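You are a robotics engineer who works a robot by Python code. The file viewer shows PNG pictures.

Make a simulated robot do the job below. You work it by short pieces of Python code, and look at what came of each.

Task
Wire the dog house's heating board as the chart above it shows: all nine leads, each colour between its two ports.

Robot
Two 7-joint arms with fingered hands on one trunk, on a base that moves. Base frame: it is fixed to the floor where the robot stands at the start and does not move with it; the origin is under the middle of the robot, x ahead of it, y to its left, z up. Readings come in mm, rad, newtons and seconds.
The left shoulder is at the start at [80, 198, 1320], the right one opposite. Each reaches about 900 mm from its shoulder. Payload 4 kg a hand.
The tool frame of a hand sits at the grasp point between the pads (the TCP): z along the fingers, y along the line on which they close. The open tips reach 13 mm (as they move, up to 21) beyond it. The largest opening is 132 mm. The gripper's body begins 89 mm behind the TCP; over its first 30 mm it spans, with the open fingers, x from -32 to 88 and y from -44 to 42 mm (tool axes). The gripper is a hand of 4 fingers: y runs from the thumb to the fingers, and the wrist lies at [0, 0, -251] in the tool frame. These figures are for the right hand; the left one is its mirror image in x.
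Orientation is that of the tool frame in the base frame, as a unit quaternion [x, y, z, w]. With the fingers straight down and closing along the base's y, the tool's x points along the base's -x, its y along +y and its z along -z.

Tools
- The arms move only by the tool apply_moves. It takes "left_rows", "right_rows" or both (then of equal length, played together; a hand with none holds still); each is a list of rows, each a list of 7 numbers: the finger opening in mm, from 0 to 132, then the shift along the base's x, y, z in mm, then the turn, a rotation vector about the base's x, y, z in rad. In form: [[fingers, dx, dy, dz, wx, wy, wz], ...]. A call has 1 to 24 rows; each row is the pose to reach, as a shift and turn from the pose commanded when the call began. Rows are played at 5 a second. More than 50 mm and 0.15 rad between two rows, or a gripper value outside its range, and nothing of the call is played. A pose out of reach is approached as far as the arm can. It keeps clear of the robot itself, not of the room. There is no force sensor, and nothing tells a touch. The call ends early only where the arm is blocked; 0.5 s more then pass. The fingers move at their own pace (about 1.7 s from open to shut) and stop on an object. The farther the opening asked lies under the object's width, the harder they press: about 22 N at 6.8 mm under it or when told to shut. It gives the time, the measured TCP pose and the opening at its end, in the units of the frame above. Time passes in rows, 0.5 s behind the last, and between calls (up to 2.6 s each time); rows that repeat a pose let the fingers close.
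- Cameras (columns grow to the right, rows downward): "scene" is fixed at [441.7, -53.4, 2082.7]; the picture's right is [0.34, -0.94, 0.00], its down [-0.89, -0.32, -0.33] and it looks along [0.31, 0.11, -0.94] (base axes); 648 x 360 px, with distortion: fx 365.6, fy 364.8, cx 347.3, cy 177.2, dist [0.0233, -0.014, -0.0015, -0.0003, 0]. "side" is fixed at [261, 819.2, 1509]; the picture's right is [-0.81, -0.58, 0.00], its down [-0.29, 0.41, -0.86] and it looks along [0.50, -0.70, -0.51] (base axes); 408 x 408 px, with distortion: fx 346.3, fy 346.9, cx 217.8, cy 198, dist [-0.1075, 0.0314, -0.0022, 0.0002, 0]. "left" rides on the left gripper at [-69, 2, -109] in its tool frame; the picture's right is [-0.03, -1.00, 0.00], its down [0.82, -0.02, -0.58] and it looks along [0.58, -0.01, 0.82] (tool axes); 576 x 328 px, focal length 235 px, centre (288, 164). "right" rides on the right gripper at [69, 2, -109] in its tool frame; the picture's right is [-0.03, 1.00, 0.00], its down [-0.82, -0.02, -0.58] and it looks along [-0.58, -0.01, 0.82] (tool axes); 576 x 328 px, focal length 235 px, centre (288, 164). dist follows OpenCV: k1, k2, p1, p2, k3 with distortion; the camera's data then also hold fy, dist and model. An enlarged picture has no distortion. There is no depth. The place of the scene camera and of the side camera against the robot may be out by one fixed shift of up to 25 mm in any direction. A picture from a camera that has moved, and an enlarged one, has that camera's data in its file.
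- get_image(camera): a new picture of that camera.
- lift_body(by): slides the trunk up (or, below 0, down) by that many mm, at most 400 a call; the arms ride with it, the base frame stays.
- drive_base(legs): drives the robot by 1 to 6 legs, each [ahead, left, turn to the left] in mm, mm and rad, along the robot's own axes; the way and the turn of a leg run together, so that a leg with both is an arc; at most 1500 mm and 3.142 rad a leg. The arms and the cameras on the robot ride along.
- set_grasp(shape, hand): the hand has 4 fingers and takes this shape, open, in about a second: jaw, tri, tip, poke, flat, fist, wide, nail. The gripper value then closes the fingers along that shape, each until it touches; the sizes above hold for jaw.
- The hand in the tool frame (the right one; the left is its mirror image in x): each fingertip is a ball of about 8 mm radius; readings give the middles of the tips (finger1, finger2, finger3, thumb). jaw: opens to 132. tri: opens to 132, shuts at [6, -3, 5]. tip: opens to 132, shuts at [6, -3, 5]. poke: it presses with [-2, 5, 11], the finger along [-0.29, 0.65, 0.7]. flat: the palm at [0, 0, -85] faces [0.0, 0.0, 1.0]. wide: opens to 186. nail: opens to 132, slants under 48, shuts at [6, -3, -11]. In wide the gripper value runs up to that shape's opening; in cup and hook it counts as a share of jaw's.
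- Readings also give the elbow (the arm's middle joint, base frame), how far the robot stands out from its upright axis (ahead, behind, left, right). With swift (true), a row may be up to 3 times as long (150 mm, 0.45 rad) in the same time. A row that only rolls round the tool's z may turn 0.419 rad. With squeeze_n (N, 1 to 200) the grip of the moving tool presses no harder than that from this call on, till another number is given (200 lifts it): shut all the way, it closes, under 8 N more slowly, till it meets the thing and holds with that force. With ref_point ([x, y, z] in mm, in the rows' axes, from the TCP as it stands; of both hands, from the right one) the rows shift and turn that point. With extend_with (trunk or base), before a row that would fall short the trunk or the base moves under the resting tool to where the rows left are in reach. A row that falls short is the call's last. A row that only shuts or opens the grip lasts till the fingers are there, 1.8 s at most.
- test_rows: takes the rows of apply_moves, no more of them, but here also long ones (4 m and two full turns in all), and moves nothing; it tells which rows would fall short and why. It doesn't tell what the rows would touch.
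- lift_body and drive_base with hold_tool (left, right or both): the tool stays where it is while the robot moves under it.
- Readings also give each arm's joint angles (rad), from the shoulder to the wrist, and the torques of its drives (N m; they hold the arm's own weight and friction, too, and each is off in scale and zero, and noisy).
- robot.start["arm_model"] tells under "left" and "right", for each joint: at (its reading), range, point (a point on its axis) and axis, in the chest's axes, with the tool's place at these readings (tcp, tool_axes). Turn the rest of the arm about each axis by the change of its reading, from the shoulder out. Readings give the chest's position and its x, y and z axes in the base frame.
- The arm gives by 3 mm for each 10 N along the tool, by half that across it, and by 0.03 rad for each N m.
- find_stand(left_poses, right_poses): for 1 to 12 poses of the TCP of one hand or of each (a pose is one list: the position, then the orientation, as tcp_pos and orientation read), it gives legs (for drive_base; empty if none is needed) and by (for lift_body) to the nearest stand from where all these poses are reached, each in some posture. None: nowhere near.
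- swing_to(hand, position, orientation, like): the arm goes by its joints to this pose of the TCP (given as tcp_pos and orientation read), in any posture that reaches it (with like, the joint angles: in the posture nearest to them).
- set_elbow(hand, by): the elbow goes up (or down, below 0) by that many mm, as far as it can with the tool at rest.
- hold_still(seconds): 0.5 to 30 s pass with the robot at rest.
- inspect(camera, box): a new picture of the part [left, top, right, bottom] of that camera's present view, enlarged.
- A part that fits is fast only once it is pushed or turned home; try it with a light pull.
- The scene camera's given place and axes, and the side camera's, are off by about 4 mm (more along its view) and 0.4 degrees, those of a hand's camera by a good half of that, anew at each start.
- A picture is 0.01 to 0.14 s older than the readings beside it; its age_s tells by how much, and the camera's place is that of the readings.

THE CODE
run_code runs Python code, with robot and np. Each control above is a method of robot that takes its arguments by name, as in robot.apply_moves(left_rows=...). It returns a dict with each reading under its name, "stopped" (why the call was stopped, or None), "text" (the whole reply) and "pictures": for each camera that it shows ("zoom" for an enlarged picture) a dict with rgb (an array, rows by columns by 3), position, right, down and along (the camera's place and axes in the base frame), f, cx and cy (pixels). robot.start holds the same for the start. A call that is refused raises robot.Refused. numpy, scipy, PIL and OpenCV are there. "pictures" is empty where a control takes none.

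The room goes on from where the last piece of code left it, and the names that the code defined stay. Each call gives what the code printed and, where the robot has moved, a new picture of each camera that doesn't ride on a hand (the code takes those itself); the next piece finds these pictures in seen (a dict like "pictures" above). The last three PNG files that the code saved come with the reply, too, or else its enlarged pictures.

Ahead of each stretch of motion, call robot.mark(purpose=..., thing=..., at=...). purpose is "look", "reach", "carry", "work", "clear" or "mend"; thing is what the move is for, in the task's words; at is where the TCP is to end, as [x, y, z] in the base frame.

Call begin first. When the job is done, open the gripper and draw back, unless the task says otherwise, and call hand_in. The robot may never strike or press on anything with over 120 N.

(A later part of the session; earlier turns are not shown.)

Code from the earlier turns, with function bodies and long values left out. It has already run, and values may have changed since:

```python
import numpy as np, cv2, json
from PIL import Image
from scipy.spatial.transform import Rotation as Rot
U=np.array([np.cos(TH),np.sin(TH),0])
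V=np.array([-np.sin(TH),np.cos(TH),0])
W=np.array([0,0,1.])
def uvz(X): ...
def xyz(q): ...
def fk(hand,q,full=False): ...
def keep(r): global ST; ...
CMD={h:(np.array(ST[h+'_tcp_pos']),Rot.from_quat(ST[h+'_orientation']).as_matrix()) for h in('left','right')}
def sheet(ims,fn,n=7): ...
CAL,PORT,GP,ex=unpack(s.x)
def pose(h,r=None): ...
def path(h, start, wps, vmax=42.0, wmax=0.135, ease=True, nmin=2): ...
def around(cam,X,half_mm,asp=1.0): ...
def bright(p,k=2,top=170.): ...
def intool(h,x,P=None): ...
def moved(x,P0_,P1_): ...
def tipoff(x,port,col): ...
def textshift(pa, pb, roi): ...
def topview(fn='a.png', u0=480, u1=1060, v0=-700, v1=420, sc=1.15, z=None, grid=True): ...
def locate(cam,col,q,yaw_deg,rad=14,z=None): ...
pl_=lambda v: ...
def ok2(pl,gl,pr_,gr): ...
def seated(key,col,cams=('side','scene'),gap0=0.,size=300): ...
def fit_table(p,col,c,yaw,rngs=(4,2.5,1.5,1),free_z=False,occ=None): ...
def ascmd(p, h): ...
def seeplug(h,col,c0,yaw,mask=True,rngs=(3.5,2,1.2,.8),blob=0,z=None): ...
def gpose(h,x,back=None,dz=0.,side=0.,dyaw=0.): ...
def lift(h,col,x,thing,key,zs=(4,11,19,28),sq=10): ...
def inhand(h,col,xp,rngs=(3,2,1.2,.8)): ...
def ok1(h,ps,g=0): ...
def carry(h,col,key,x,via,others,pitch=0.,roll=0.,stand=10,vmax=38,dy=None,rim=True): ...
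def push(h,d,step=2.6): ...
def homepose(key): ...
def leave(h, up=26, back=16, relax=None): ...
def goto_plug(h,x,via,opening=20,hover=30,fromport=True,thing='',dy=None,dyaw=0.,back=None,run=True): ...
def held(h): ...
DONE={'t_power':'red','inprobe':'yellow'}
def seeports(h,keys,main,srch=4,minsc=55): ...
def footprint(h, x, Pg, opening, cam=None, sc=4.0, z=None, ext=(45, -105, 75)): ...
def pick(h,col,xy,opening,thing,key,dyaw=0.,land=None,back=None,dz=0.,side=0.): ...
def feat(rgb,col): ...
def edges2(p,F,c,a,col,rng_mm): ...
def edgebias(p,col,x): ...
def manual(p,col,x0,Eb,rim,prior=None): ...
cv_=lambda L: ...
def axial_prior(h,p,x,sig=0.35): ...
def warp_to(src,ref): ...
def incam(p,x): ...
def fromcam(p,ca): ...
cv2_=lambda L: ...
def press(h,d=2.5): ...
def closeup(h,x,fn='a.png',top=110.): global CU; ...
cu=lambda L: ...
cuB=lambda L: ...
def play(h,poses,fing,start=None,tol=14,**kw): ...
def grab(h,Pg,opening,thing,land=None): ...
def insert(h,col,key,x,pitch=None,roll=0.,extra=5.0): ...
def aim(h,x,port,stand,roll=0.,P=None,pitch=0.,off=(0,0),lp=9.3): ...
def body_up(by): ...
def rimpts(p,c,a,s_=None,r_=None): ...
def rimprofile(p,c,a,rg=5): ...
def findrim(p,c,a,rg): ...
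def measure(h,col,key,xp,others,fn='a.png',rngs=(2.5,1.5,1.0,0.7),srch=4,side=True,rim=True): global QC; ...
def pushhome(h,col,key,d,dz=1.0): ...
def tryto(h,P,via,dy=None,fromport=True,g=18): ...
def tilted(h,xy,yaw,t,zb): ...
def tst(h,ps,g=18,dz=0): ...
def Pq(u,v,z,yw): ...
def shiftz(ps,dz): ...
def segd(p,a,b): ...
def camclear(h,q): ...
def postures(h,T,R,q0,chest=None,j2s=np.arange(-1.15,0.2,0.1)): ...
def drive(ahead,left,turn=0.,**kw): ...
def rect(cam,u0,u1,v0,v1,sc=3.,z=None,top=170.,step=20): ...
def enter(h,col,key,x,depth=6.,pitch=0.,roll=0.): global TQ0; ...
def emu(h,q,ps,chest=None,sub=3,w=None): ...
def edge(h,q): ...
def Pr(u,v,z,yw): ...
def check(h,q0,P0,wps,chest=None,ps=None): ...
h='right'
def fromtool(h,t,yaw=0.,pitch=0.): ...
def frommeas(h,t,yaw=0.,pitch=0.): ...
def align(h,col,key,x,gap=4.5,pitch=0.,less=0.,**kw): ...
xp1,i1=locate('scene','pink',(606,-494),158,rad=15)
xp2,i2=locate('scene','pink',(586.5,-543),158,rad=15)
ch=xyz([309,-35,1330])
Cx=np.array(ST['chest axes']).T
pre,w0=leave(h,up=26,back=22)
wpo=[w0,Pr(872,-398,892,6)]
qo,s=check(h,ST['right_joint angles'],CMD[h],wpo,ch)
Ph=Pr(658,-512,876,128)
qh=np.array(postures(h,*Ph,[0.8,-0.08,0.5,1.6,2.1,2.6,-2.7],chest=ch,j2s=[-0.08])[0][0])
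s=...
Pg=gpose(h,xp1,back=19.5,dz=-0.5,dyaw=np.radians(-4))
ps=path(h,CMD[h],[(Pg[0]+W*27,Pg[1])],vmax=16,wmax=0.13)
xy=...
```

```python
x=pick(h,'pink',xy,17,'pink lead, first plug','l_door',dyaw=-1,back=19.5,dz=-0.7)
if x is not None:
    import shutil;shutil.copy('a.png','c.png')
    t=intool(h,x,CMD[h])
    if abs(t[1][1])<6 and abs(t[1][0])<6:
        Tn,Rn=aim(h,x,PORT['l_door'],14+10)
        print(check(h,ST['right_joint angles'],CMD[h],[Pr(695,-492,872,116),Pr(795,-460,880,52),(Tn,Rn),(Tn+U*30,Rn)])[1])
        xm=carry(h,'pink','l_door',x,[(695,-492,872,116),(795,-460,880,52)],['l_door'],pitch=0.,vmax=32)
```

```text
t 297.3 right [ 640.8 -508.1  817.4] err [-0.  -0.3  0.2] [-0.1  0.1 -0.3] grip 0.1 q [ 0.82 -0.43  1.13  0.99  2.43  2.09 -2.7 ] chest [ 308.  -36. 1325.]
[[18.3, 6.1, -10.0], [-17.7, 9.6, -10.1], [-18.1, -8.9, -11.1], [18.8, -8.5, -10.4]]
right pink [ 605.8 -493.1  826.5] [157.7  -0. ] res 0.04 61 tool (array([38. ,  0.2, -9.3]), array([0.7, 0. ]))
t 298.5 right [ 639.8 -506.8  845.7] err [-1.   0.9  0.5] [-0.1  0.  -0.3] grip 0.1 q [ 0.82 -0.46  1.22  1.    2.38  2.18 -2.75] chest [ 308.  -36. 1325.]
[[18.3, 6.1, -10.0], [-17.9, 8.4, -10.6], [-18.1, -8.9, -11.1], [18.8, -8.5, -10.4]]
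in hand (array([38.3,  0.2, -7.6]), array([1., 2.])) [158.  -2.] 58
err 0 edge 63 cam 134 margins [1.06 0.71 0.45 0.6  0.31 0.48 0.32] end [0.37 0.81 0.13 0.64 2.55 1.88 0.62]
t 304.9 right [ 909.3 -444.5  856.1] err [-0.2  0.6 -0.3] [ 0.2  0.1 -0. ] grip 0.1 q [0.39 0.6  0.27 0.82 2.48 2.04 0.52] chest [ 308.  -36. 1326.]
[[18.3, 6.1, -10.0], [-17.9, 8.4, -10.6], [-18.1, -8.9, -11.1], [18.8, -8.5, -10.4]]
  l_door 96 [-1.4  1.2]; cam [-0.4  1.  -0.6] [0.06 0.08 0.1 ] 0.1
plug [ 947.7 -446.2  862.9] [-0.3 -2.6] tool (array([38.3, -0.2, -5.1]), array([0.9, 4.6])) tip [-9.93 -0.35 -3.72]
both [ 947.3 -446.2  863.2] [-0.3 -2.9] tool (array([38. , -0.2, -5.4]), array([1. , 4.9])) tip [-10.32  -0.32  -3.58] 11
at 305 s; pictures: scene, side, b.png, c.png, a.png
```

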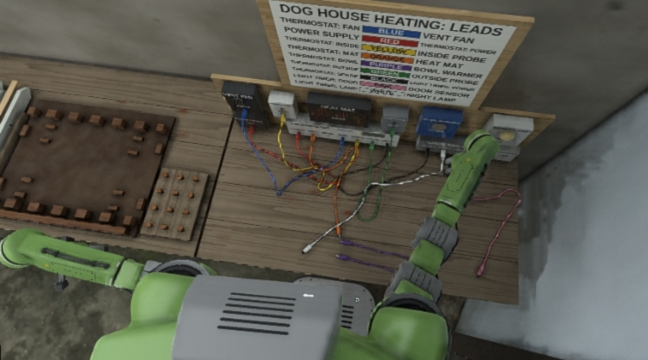

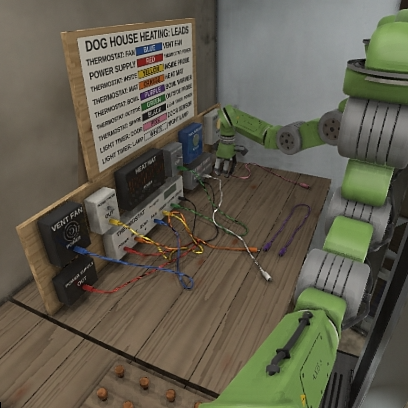

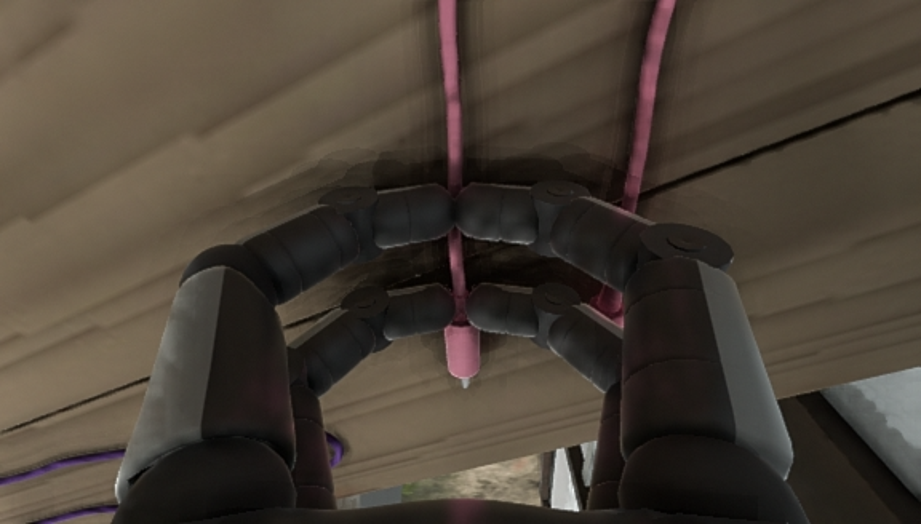

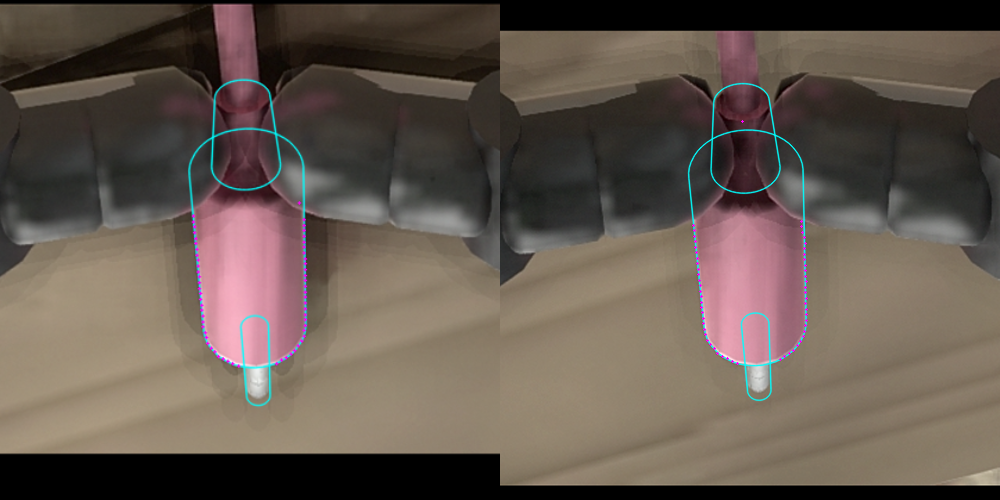

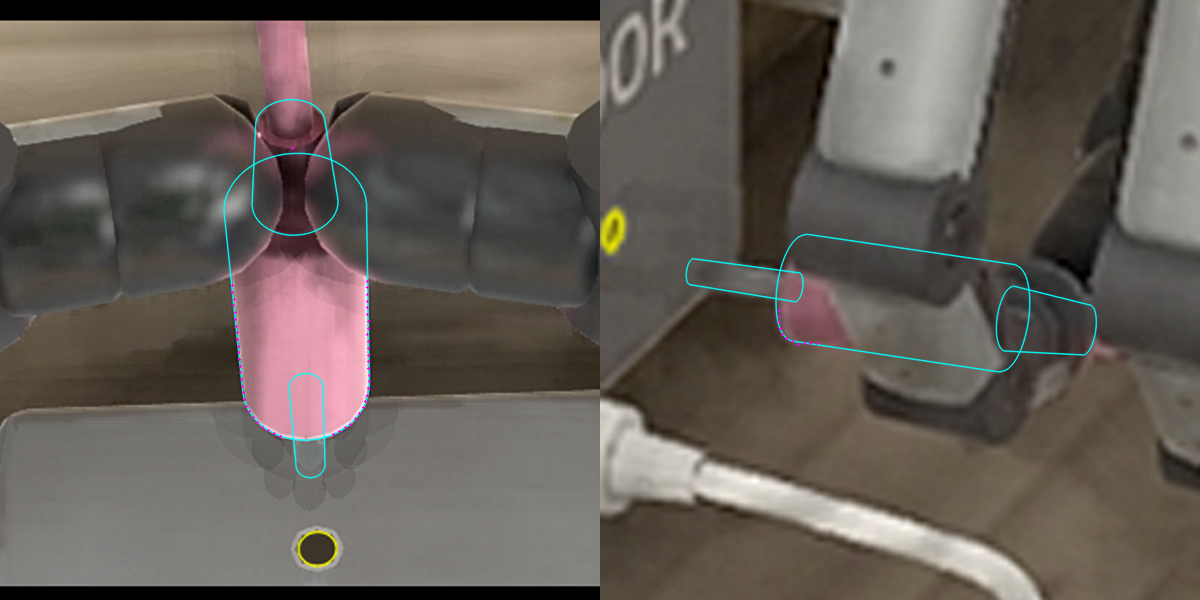

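```python
xm2=align(h,'pink','l_door',xm,pitch=np.radians(-1),rngs=(2,1.2,.8,.6))
t=tipoff(xm2,PORT['l_door'],'pink')
if np.abs(t[1:]).max()<1.3 and abs(xm2[4])<0.06:print(insert(h,'pink','l_door',xm2,pitch=np.radians(-1),extra=5.5))
```

```text
t 305.8 right [ 915.  -445.7  857.6] err [-0.6 -0.9 -0.2] [ 0.   0.1 -0. ] grip 0.1 q [0.39 0.6  0.27 0.83 2.5  2.01 0.54] chest [ 308.  -36. 1326.]
  l_door 93 [-0.4  1.6]; cam [-0.5  0.3 -0.8] [0.02 0.11 0.03] 0.1
plug [ 952.9 -446.5  865.9] [-0.3 -0.8] tool (array([37.8, -0.9, -5.6]), array([1. , 4.7])) tip [-4.68 -0.67  0.21]
both [ 953.3 -446.5  865.6] [-0.3 -0.7] tool (array([38.1, -0.9, -5.2]), array([1. , 4.6])) tip [-4.31 -0.67 -0.06] 13
t 307.3 right [ 924.3 -444.1  857.7] err [-1.5  0.1 -0.4] [ 0.1 -0.1 -0. ] grip 0.1 q [0.38 0.65 0.24 0.79 2.52 1.97 0.56] chest [ 308.  -36. 1326.]
[[18.3, 6.1, -10.0], [-17.9, 8.4, -10.6], [-18.1, -8.9, -11.1], [18.8, -8.5, -10.4]] force [ 2.3 -0.1  0.2]
t 308.8 right [ 936.9 -445.   856.1] err [-2.5 -0.8 -2.4] [ 0.1  0.  -0.2] grip 0.1 q [0.37 0.73 0.18 0.72 2.55 1.91 0.6 ] chest [ 308.  -36. 1325.]
force [ 9.9  1.3 -0. ]
True
at 309 s; pictures: scene, side, b.png, a.png
```

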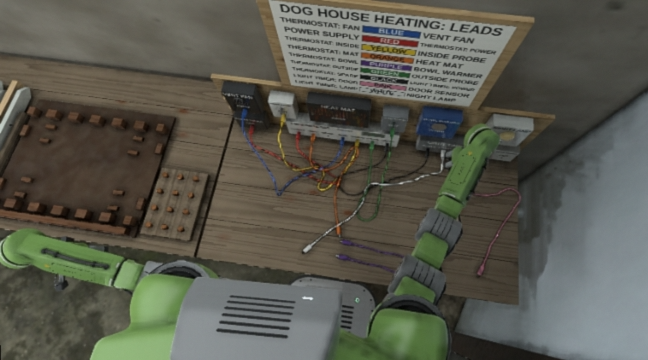

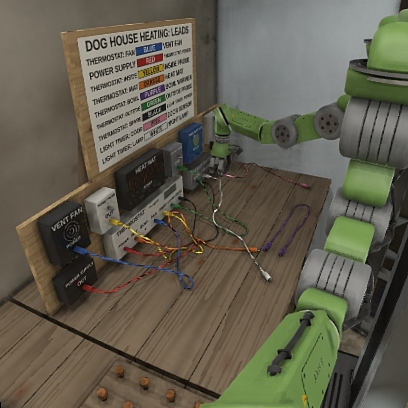

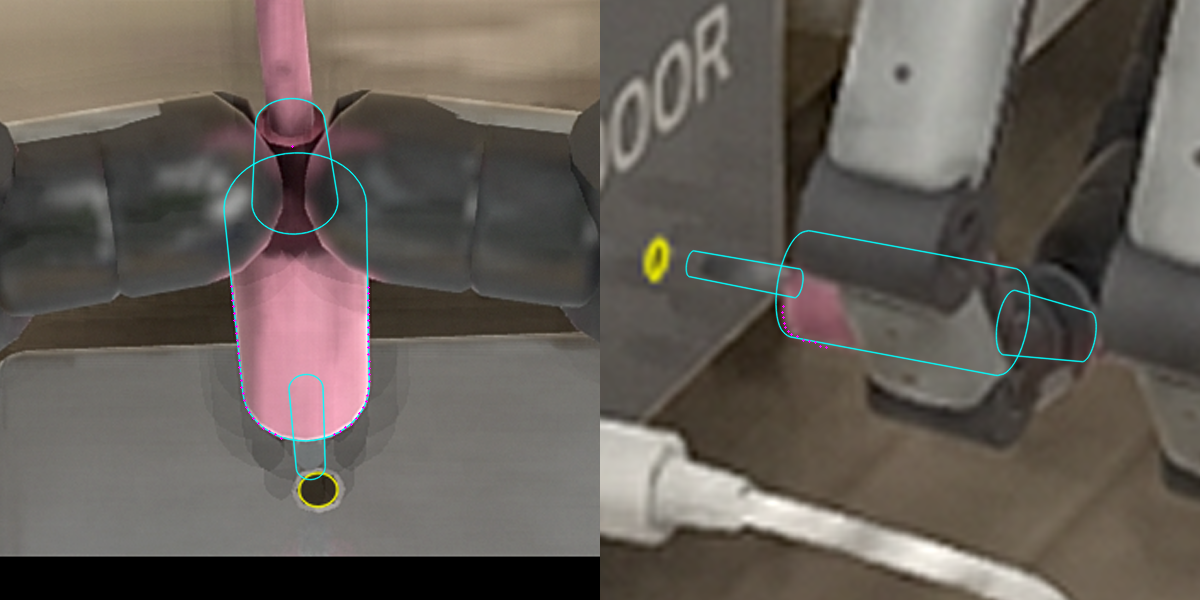

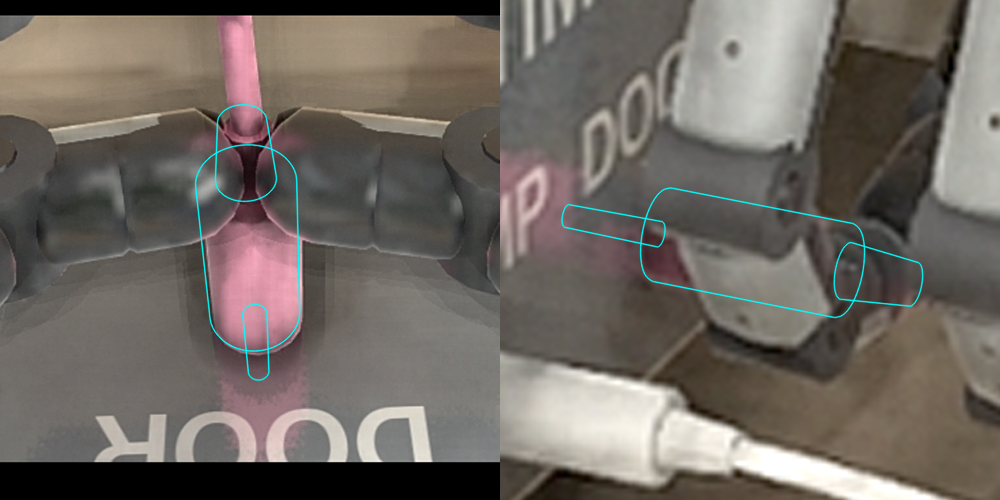

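```python
pa,pb=press(h,2.0);s_=textshift(pa,pb,(150,175,430,270))
xp2,i2=locate('scene','pink',(586.5,-543),158,rad=18)
if abs(s_[1])<=2:
    DONE['l_door']='pink'
    via=[(850,-470,888,28),(730,-530,870,98)]
    Pg=gpose(h,xp2,back=19.5,dyaw=np.radians(-4))
    print(check(h,ST['right_joint angles'],CMD[h],[Pr(*v_) for v_ in via]+[(Pg[0]+W*27,Pg[1]),Pg])[1])
    if goto_plug(h,xp2,via,opening=18,hover=27,thing='pink lead, second plug',dyaw=np.radians(-4),back=19.5):
        xy,im=seeplug(h,'pink',xp2[:3],xp2[3])
        fp=footprint(h,xy,gpose(h,xy,dyaw=np.radians(-2)),18)
        sheet([cv2.resize(im,(600,600)),fp],'a.png')
        sheet(seated('l_door','pink'),'b.png')
```

```text
t 309.3 right [ 936.9 -445.   856. ] err [-4.5 -0.8 -2.5] [ 0.2 -0.  -0.1] grip 0.1 q [0.37 0.74 0.17 0.71 2.56 1.9  0.61] chest [ 306.  -35. 1325.]
[[18.3, 6.1, -10.0], [-17.9, 8.4, -10.6], [-18.0, -7.9, -11.4], [18.8, -8.5, -10.4]] force [14.5  1.9 -1.4]
panel moved mm 0.0 (np.int64(1), np.int64(0), np.float32(0.99401265))
scene pink [ 589.6 -543.8  826.4] 158.5 rms 0.04 110
err 0 edge 75 cam 136 margins [0.94 0.85 0.52 0.67 0.32 0.52 0.19] end [ 0.93 -0.28  1.05  0.91  2.43  2.08 -2.77]
t 314.6 right [ 624.4 -557.7  844.5] err [ 0.4  1.  -0.4] [-0.  -0.1  0. ] grip 18.9 q [ 0.94 -0.31  1.14  0.92  2.38  2.18 -2.83] chest [ 308.  -34. 1326.]
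right pink [ 589.3 -543.4  826.5] [ 1.585e+02 -1.000e-01] res 0.04 83 tool (array([37.8,  1.1, 18.4]), array([4.1, 0.1]))
l_door pink [('side', np.float64(-0.9), [-0.5, 0.6], 110), ('scene', np.float64(-0.7), [-0.5, 0.6], 108)]
at 315 s; pictures: scene, side, a.png, b.png
```

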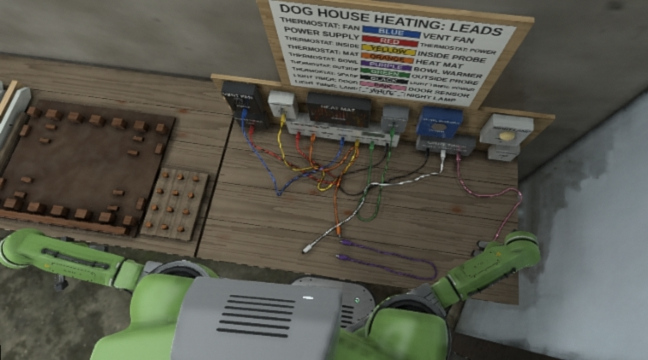

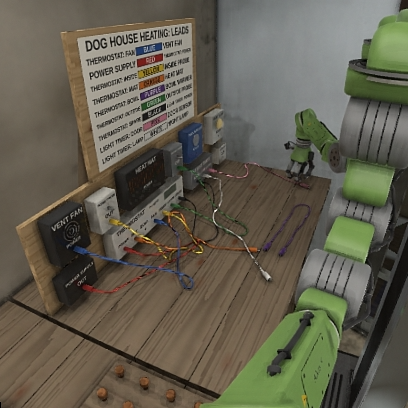

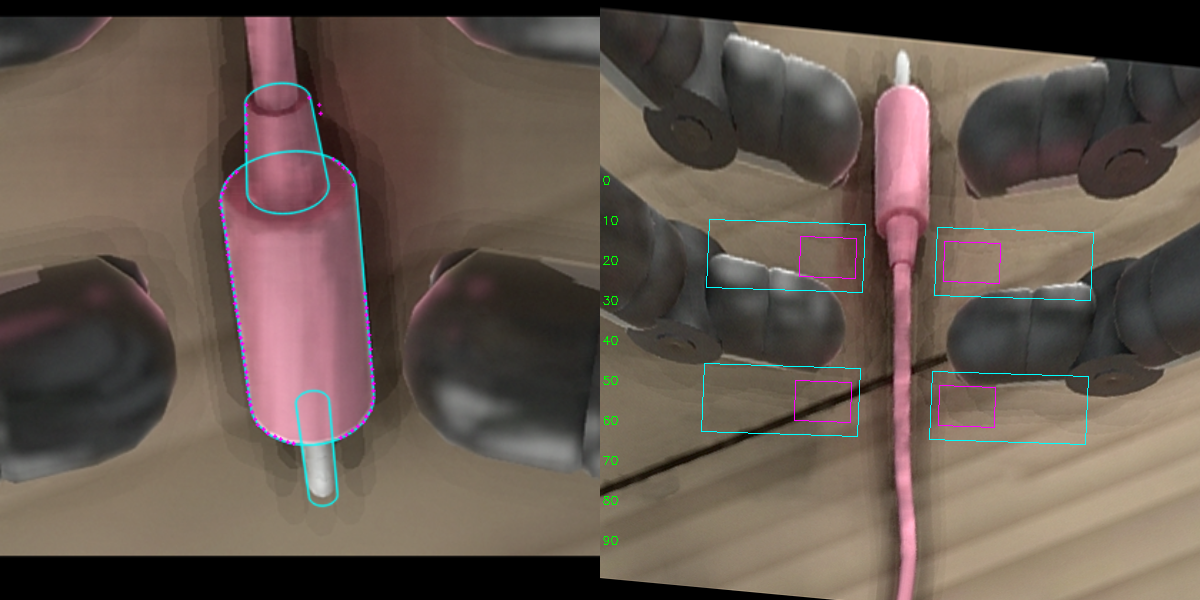

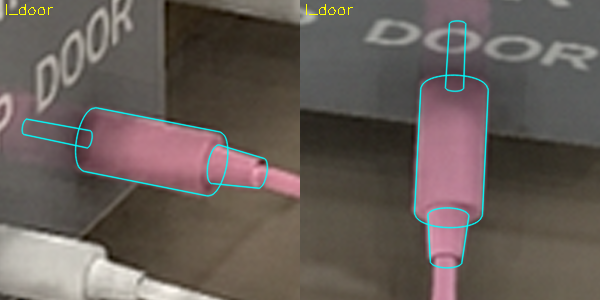

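```python
x=pick(h,'pink',xy,18,'pink lead, second plug','door',dyaw=-1,back=19.5,dz=-0.7)
if x is not None:
    shutil.copy('a.png','c.png');t=intool(h,x,CMD[h])
    if abs(t[1][1])<7 and abs(t[1][0])<6:
        P_=CMD[h];wp=[Pr(680,-520,878,116),Pr(790,-455,890,52)];ps=path(h,P_,wp,vmax=32,wmax=0.13)
        print(check(h,ST['right_joint angles'],P_,wp)[1])
        if ok1(h,ps) and play(h,ps,0,start=P_):
            drive(0,-130);x=moved(x,P_,CMD[h]);x,im=inhand(h,'pink',x)
            Tn,Rn=aim(h,x,PORT['door'],14+10)
            print(check(h,ST['right_joint angles'],CMD[h],[(Tn,Rn),(Tn+U*30,Rn)])[1]);topview('a.png')
```

```text
t 317.1 right [ 624.8 -556.3  819.3] err [0.6 1.1 2.1] [-0.1  0.  -0.1] grip 0.0 q [ 0.94 -0.3   1.07  0.92  2.44  2.08 -2.82] chest [ 307.  -34. 1326.]
[[18.7, 7.0, -8.9], [-18.2, 11.3, -10.5], [-17.5, -11.4, -10.4], [18.9, -7.9, -9.6]]
right pink [ 589.6 -543.4  826.5] [158.4  -0. ] res 0.04 67 tool (array([37.3,  0.2, -9.3]), array([0.8, 0. ]))
t 318.4 right [ 623.9 -557.1  845.5] err [-0.2  0.3  0.3] [-0.1  0.  -0.1] grip 0.0 q [ 0.94 -0.32  1.15  0.92  2.38  2.17 -2.88] chest [ 308.  -34. 1326.]
[[17.7, 6.7, -9.9], [-17.6, 9.1, -11.1], [-17.2, -8.9, -11.1], [18.9, -8.6, -10.7]]
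in hand (array([40.2,  0.1, -6.3]), array([ 1.1, -1.7])) [158.7   1.7] 61
err 0 edge 74 cam 147 margins [0.95 0.84 0.52 0.89 0.49 0.41 0.2 ] end [ 0.5   0.07  0.79  1.05  2.19  2.45 -0.79]
t 322.0 right [ 789.9 -456.4  890.1] err [-0.1 -1.4  0.1] [-0.3  0.1  0.2] grip 0.0 q [ 0.5   0.06  0.79  1.06  2.18  2.46 -0.8 ] chest [ 310.  -35. 1325.]
None [337.8, -99.6, 0.199] [ 309. -165. 1326.] [('left', array([442.9, 504.2, 966.4])), ('right', array([ 789.6, -584.5,  889.8]))]
in hand (array([39.3,  0.6, -6.1]), array([0.3, 3.2])) [52.1 -3.3] 56
err 0 edge 128 cam 135 margins [1.37 1.25 0.55 0.63 0.29 0.42 2.3 ] end [0.41 0.83 0.09 0.66 2.57 1.86 0.58]
at 324 s; pictures: scene, side, b.png, c.png, a.png
```

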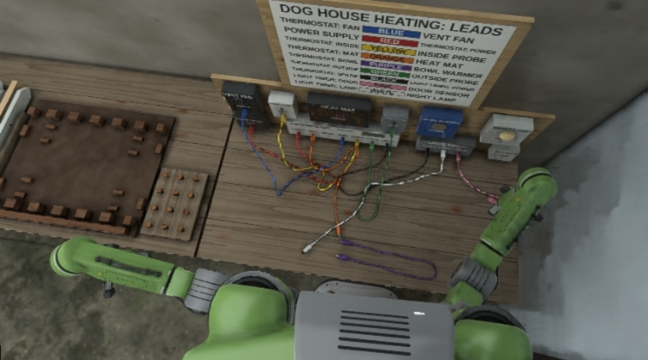

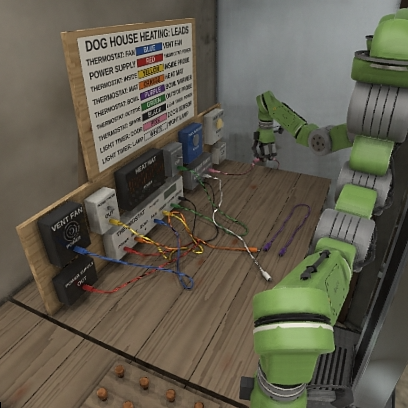

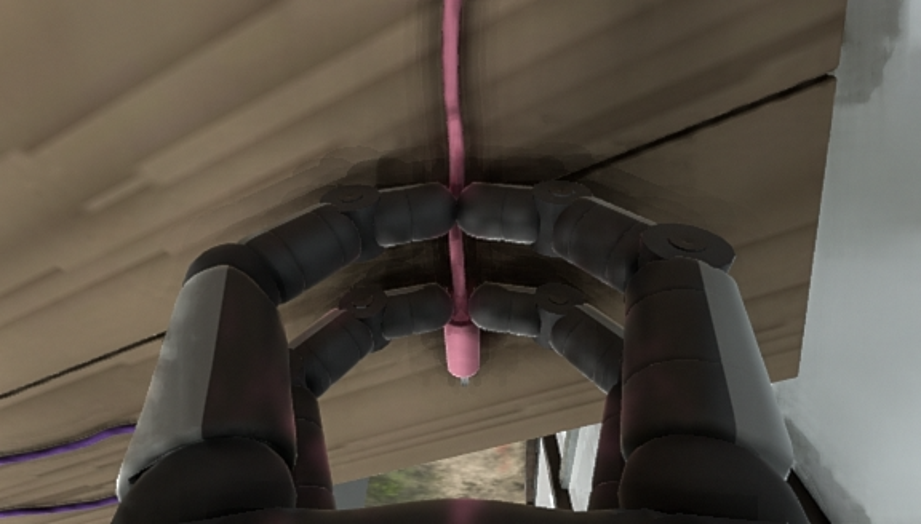

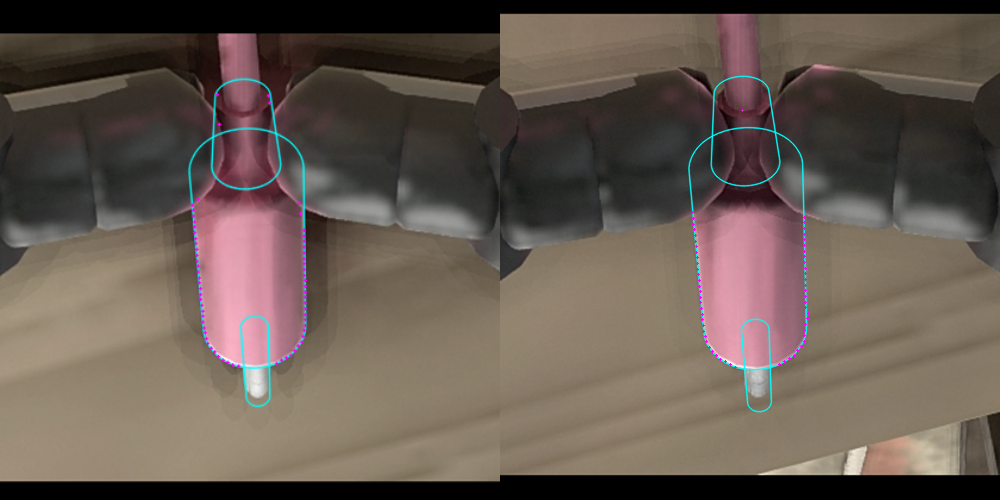

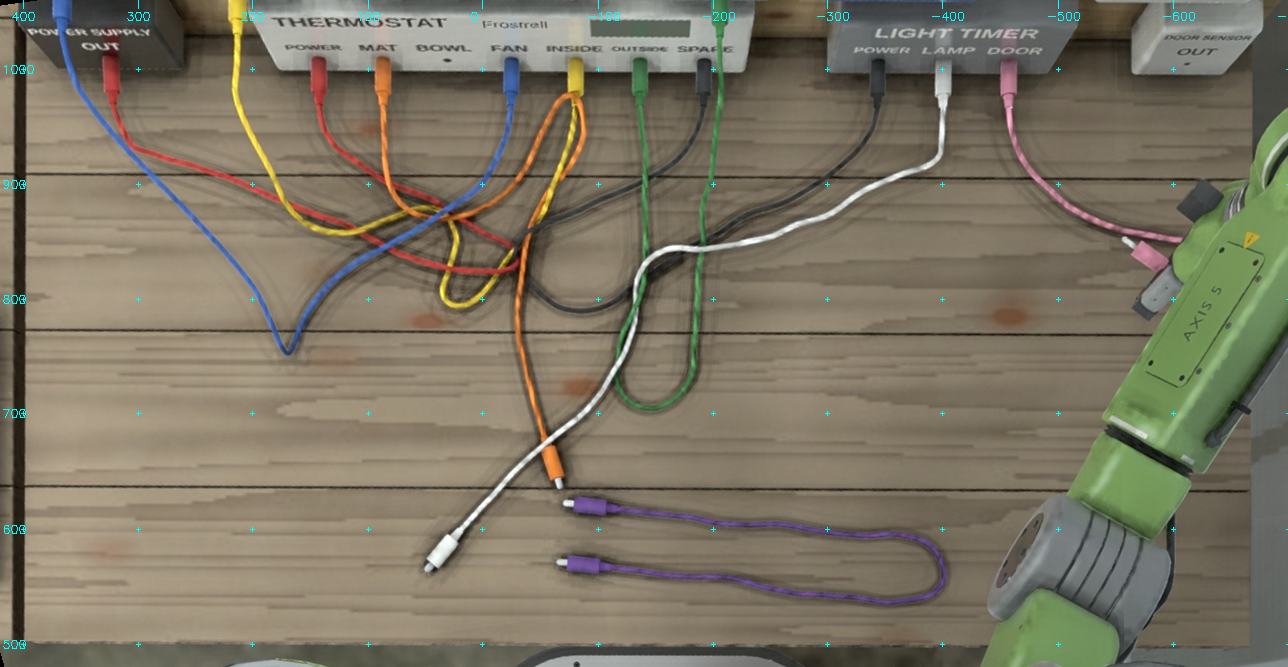

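```python
xm=carry(h,'pink','door',x,[],['door'],pitch=np.radians(-1),vmax=28)
```

```text
t 327.7 right [ 907.9 -592.8  859.1] err [0.2 2.9 1. ] [-0.2 -0.1 -0.2] grip 0.0 q [0.43 0.65 0.22 0.82 2.48 2.02 0.48] chest [ 309. -163. 1326.]
[[18.2, 6.6, -9.8], [-18.1, 9.4, -11.1], [-18.0, -9.4, -11.3], [18.9, -8.6, -10.7]]
  door 117 [-1.3  1.1]; cam [-0.4  0.9 -0.6] [0.06 0.08 0.09] 0.1
plug [ 944.7 -595.1  866. ] [ 0.3 -2.3] tool (array([37.2,  1. , -6.5]), array([0.8, 4.5])) tip [-12.16   0.8   -0.44]
both [ 944.5 -595.1  866.2] [ 0.2 -2.3] tool (array([37.1,  1. , -6.7]), array([0.7, 4.5])) tip [-12.33   0.77  -0.25] 18
at 328 s; pictures: scene, side, a.png
```

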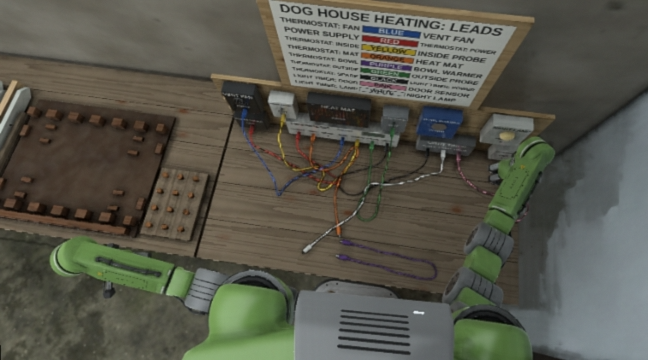

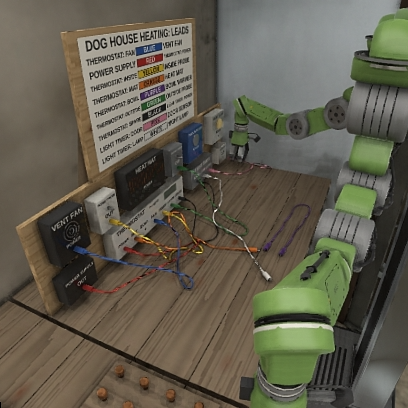

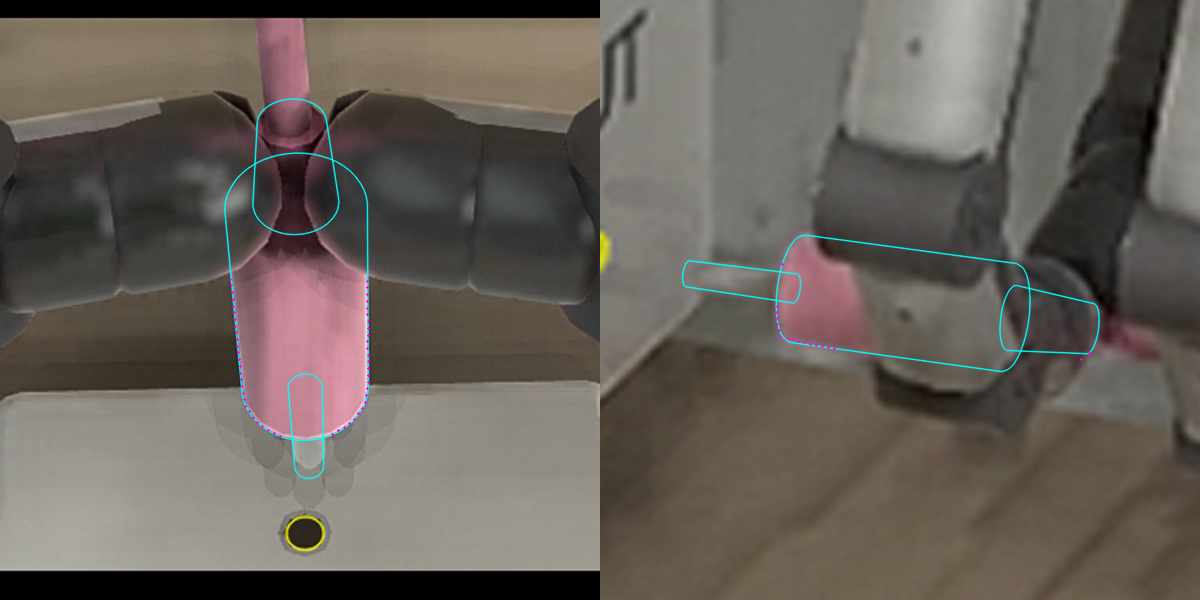

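```python
p1=around('side',xyz([960,-560,1000]),120);p2=around('scene',xyz([960,-560,1000]),120)
Image.fromarray(np.hstack([cv2.resize(bright(p1,1,170.),(700,700),interpolation=cv2.INTER_CUBIC),cv2.resize(bright(p2,1,170.),(1260,700),interpolation=cv2.INTER_CUBIC)[:,280:980]])).save('a.png')
```

```text
at 328 s; pictures: a.png
```

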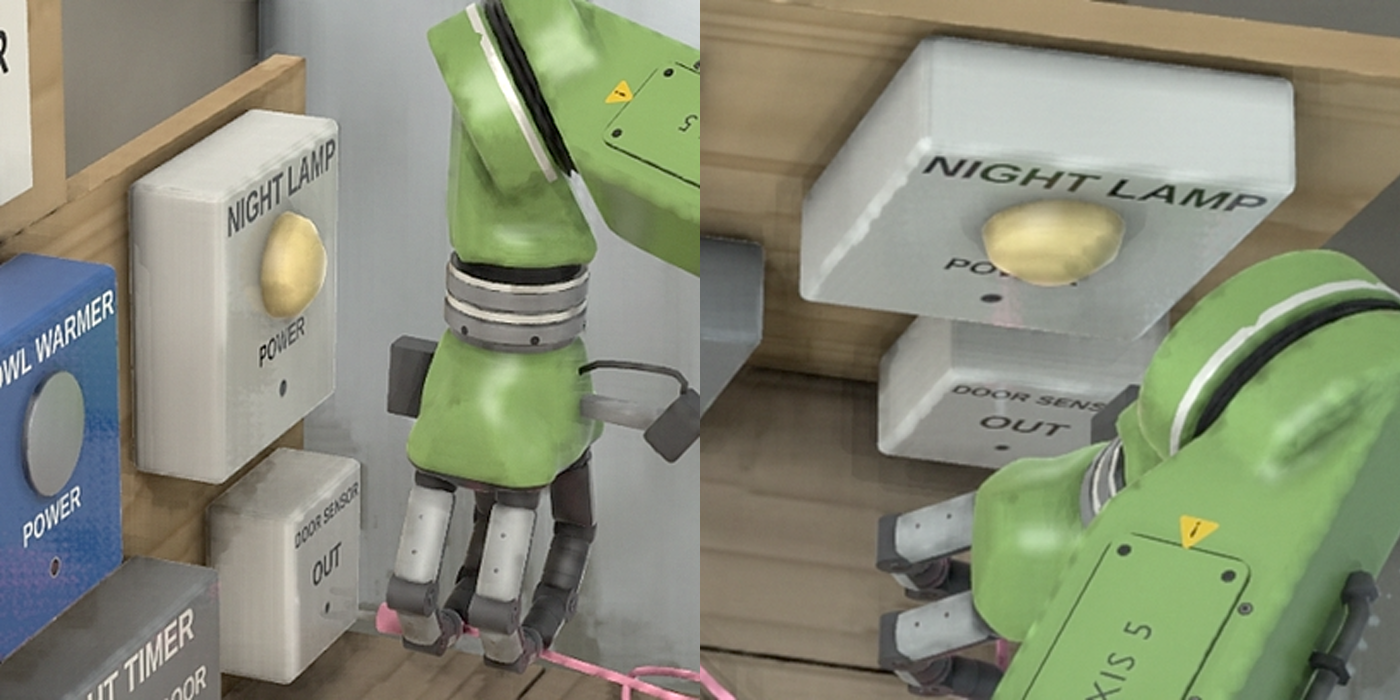

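```python
xm2=xm.copy();xm2[:3]-=V*0.2
print(insert(h,'pink','door',xm2,pitch=np.radians(-1),extra=6))
```

```text
t 329.2 right [ 924.7 -594.3  856.7] err [-1.5  1.6 -0.1] [-0.1  0.  -0.2] grip 0.0 q [0.42 0.73 0.16 0.76 2.54 1.94 0.54] chest [ 308. -163. 1326.]
[[18.2, 6.6, -9.8], [-18.1, 9.4, -11.1], [-18.0, -9.4, -11.3], [18.9, -8.6, -10.7]] force [ 4.2  0.7 -1.2]
t 330.8 right [ 935.5 -594.8  855.9] err [-4.7  1.1 -1.3] [-0.1  0.  -0.2] grip 0.0 q [0.41 0.82 0.1  0.67 2.57 1.86 0.59] chest [ 306. -163. 1326.]
force [13.7  1.9 -0.7]
True
at 331 s; pictures: scene, side, a.png
```

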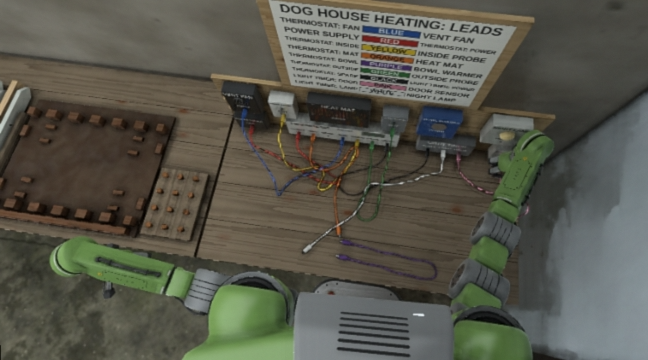

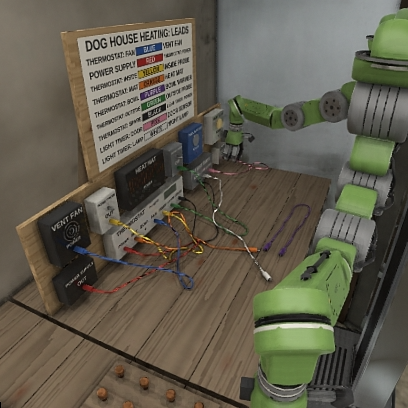

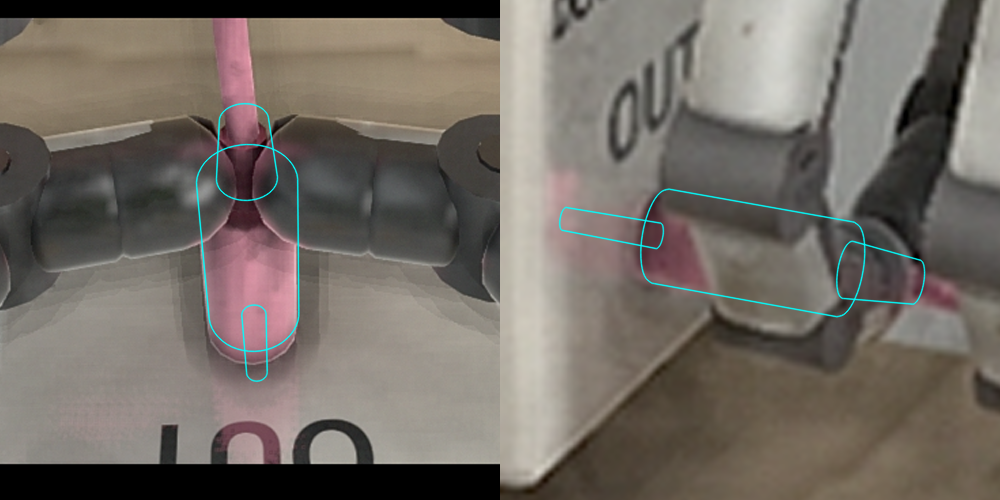

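```python
DONE['door']='pink'
xw2,i2=locate('scene','white',(580,33),141,rad=18)
via=[(840,-510,900,24),(710,-270,900,82),(640,-70,874,125)]
Pg=gpose(h,xw2,back=19.5,dyaw=np.radians(-2))
print(check(h,ST['right_joint angles'],CMD[h],[Pr(*v_) for v_ in via]+[(Pg[0]+W*28,Pg[1]),Pg])[1])
if goto_plug(h,xw2,via,opening=20,hover=28,thing='white lead, second plug',dyaw=np.radians(-2),back=19.5):
    xy,im=seeplug(h,'white',xw2[:3],xw2[3],blob=6)
    fp=footprint(h,xy,gpose(h,xy,dyaw=np.radians(-2)),20)
    sheet([cv2.resize(im,(600,600)),fp],'a.png')
    sheet(seated('door','pink')+seated('l_door','pink'),'b.png')
```

```text
scene white [580.6  34.9 826.4] 140.1 rms 0.04 111
err 0 edge 118 cam 123 margins [0.84 0.66 0.57 0.65 0.3  0.2  2.25] end [-1.03 -0.01  0.65  1.13  2.36  2.21 -0.59]
t 335.9 right [609.6  11.9 846.3] err [0.6 1.6 0.4] [-0.5 -0.2 -0.1] grip 19.7 q [-1.03 -0.04  0.73  1.13  2.29  2.31 -0.65] chest [ 307. -160. 1330.]
right white [579.2  34.7 826.5] [140.1   0. ] res 0.04 99 tool (array([38.4,  1.8, 19.4]), array([ 2., -0.]))
door pink [('side', np.float64(-0.9), [-0.8, -0.6], 108), ('scene', np.float64(-0.6), [-0.7, -0.4], 107)]
l_door pink [('side', np.float64(-0.9), [-0.2, 0.7], 110), ('scene', np.float64(-0.9), [-0.0, 1.0], 108)]
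at 336 s; pictures: scene, side, a.png, b.png
```

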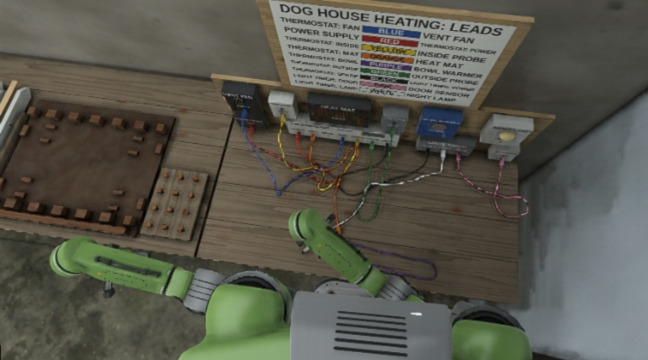

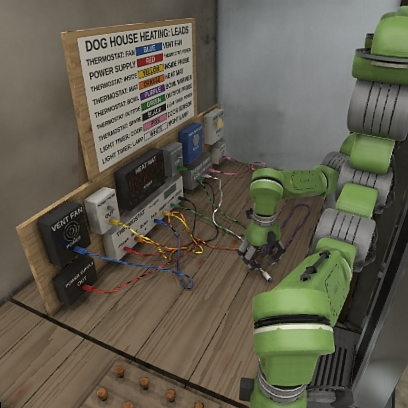

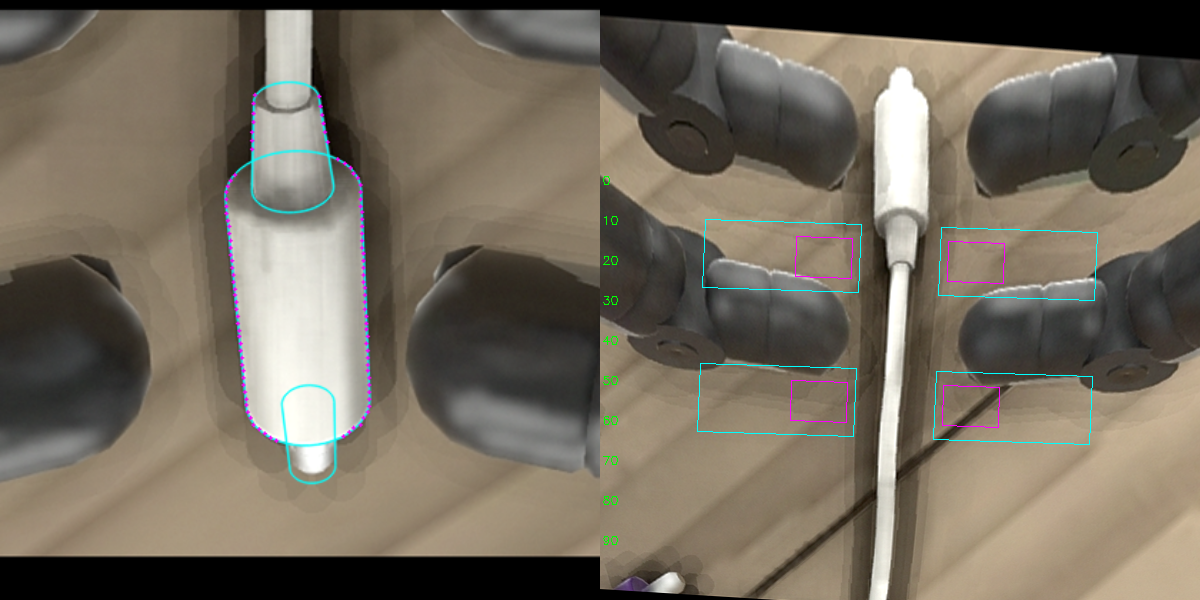

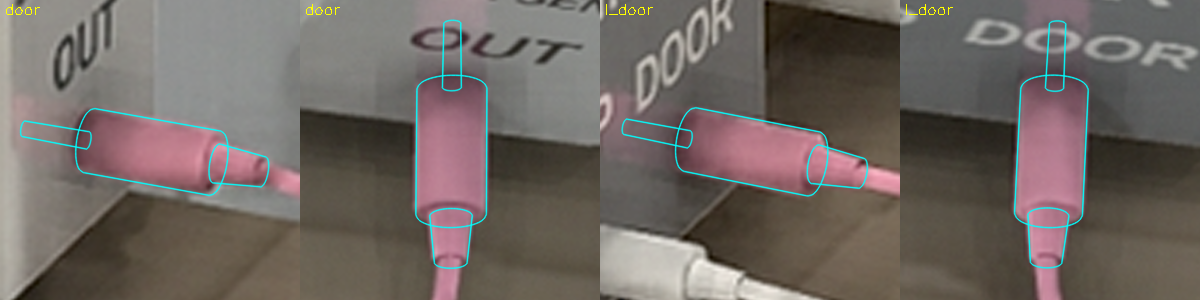

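```python
x=pick(h,'white',xy,19,'white lead, second plug','lamp',dyaw=-3,back=19.5,dz=-0.7)
if x is not None:
    shutil.copy('a.png','c.png');x=fromtool(h,(38,-0.3,-6),pitch=-1)
    via=[(655,-60,898,118),(730,-250,935,74),(815,-440,972,26)]
    Tn,Rn=aim(h,x,PORT['lamp'],9.3+11)
    print(check(h,ST['right_joint angles'],CMD[h],[Pr(*v_) for v_ in via]+[(Tn,Rn),(Tn+U*26,Rn)])[1])
    P_=CMD[h];wps=[Pr(*v_) for v_ in via]+[(Tn-U*14+W*2,Rn),(Tn,Rn)]
    ps=path(h,P_,wps,vmax=34,wmax=0.125);ps=ps[:-1]+path(h,ps[-2],[ps[-1]],vmax=12,nmin=1)
    robot.mark(purpose='carry',thing='white lead to night lamp',at=(Tn+U*20).tolist())
    TQa=np.array(ST[h+'_joint torques'])
    if ok1(h,ps) and play(h,ps,0,start=P_):
        print(ST[h+'_fingertips'])
        xm,qc,dcam=measure(h,'white','lamp',frommeas(h,(37,-0.5,-6),pitch=-1),['lamp'],rngs=(2.5,1.5,1,.7))
        topview('b.png')
```

```text
t 338.8 right [607.1  10.7 816.9] err [-0.3  0.8 -0.3] [-0.3  0.  -0.1] grip 1.4 q [-1.04 -0.02  0.65  1.13  2.37  2.2  -0.56] chest [ 308. -160. 1330.]
[[17.7, 5.8, -9.4], [-17.5, 10.1, -11.8], [-18.3, -8.9, -12.0], [17.8, -8.4, -10.3]]
right white [579.   35.6 826.5] [138.  -0.] res 0.04 57 tool (array([38.3,  0.5, -9.3]), array([0.9, 0. ]))
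t 340.1 right [607.1  11.4 846.4] err [-0.2  1.5  1.2] [-0.3  0.  -0.1] grip 0.4 q [-1.04 -0.04  0.73  1.14  2.3   2.31 -0.63] chest [ 307. -161. 1330.]
[[17.7, 5.8, -9.4], [-17.5, 10.1, -11.8], [-18.3, -8.9, -12.0], [17.8, -8.4, -10.3]]
in hand (array([38.8,  0.4, -6.7]), array([ 1.3, -0.8])) [138.4   0.8] 52
err 0 edge 125 cam 102 margins [0.85 0.73 0.41 0.84 0.58 0.   2.32] end [0.33 0.78 0.27 0.88 2.2  2.46 0.3 ]
t 345.3 right [ 913. -543.  978.] err [ 0.1  2.5 -0.5] [-0.3 -0.1  0. ] grip 0.3 q [0.34 0.52 0.59 0.78 2.24 2.39 0.34] chest [ 310. -164. 1358.]
[[18.2, 4.5, -9.3], [-17.9, 8.0, -11.7], [-17.9, -8.9, -11.8], [17.8, -8.4, -10.3]]
  lamp 112 [-0.6  1.6]; cam [-0.6  0.4 -0.8] [0.03 0.11 0.04] 0.1
plug [ 950.9 -545.3  985.9] [ 1.1 -2.4] tool (array([38.2,  0.4, -6.7]), array([1.3, 3.4])) tip [-10.86   1.3   -0.26]
at 346 s; pictures: scene, side, c.png, a.png, b.png
```

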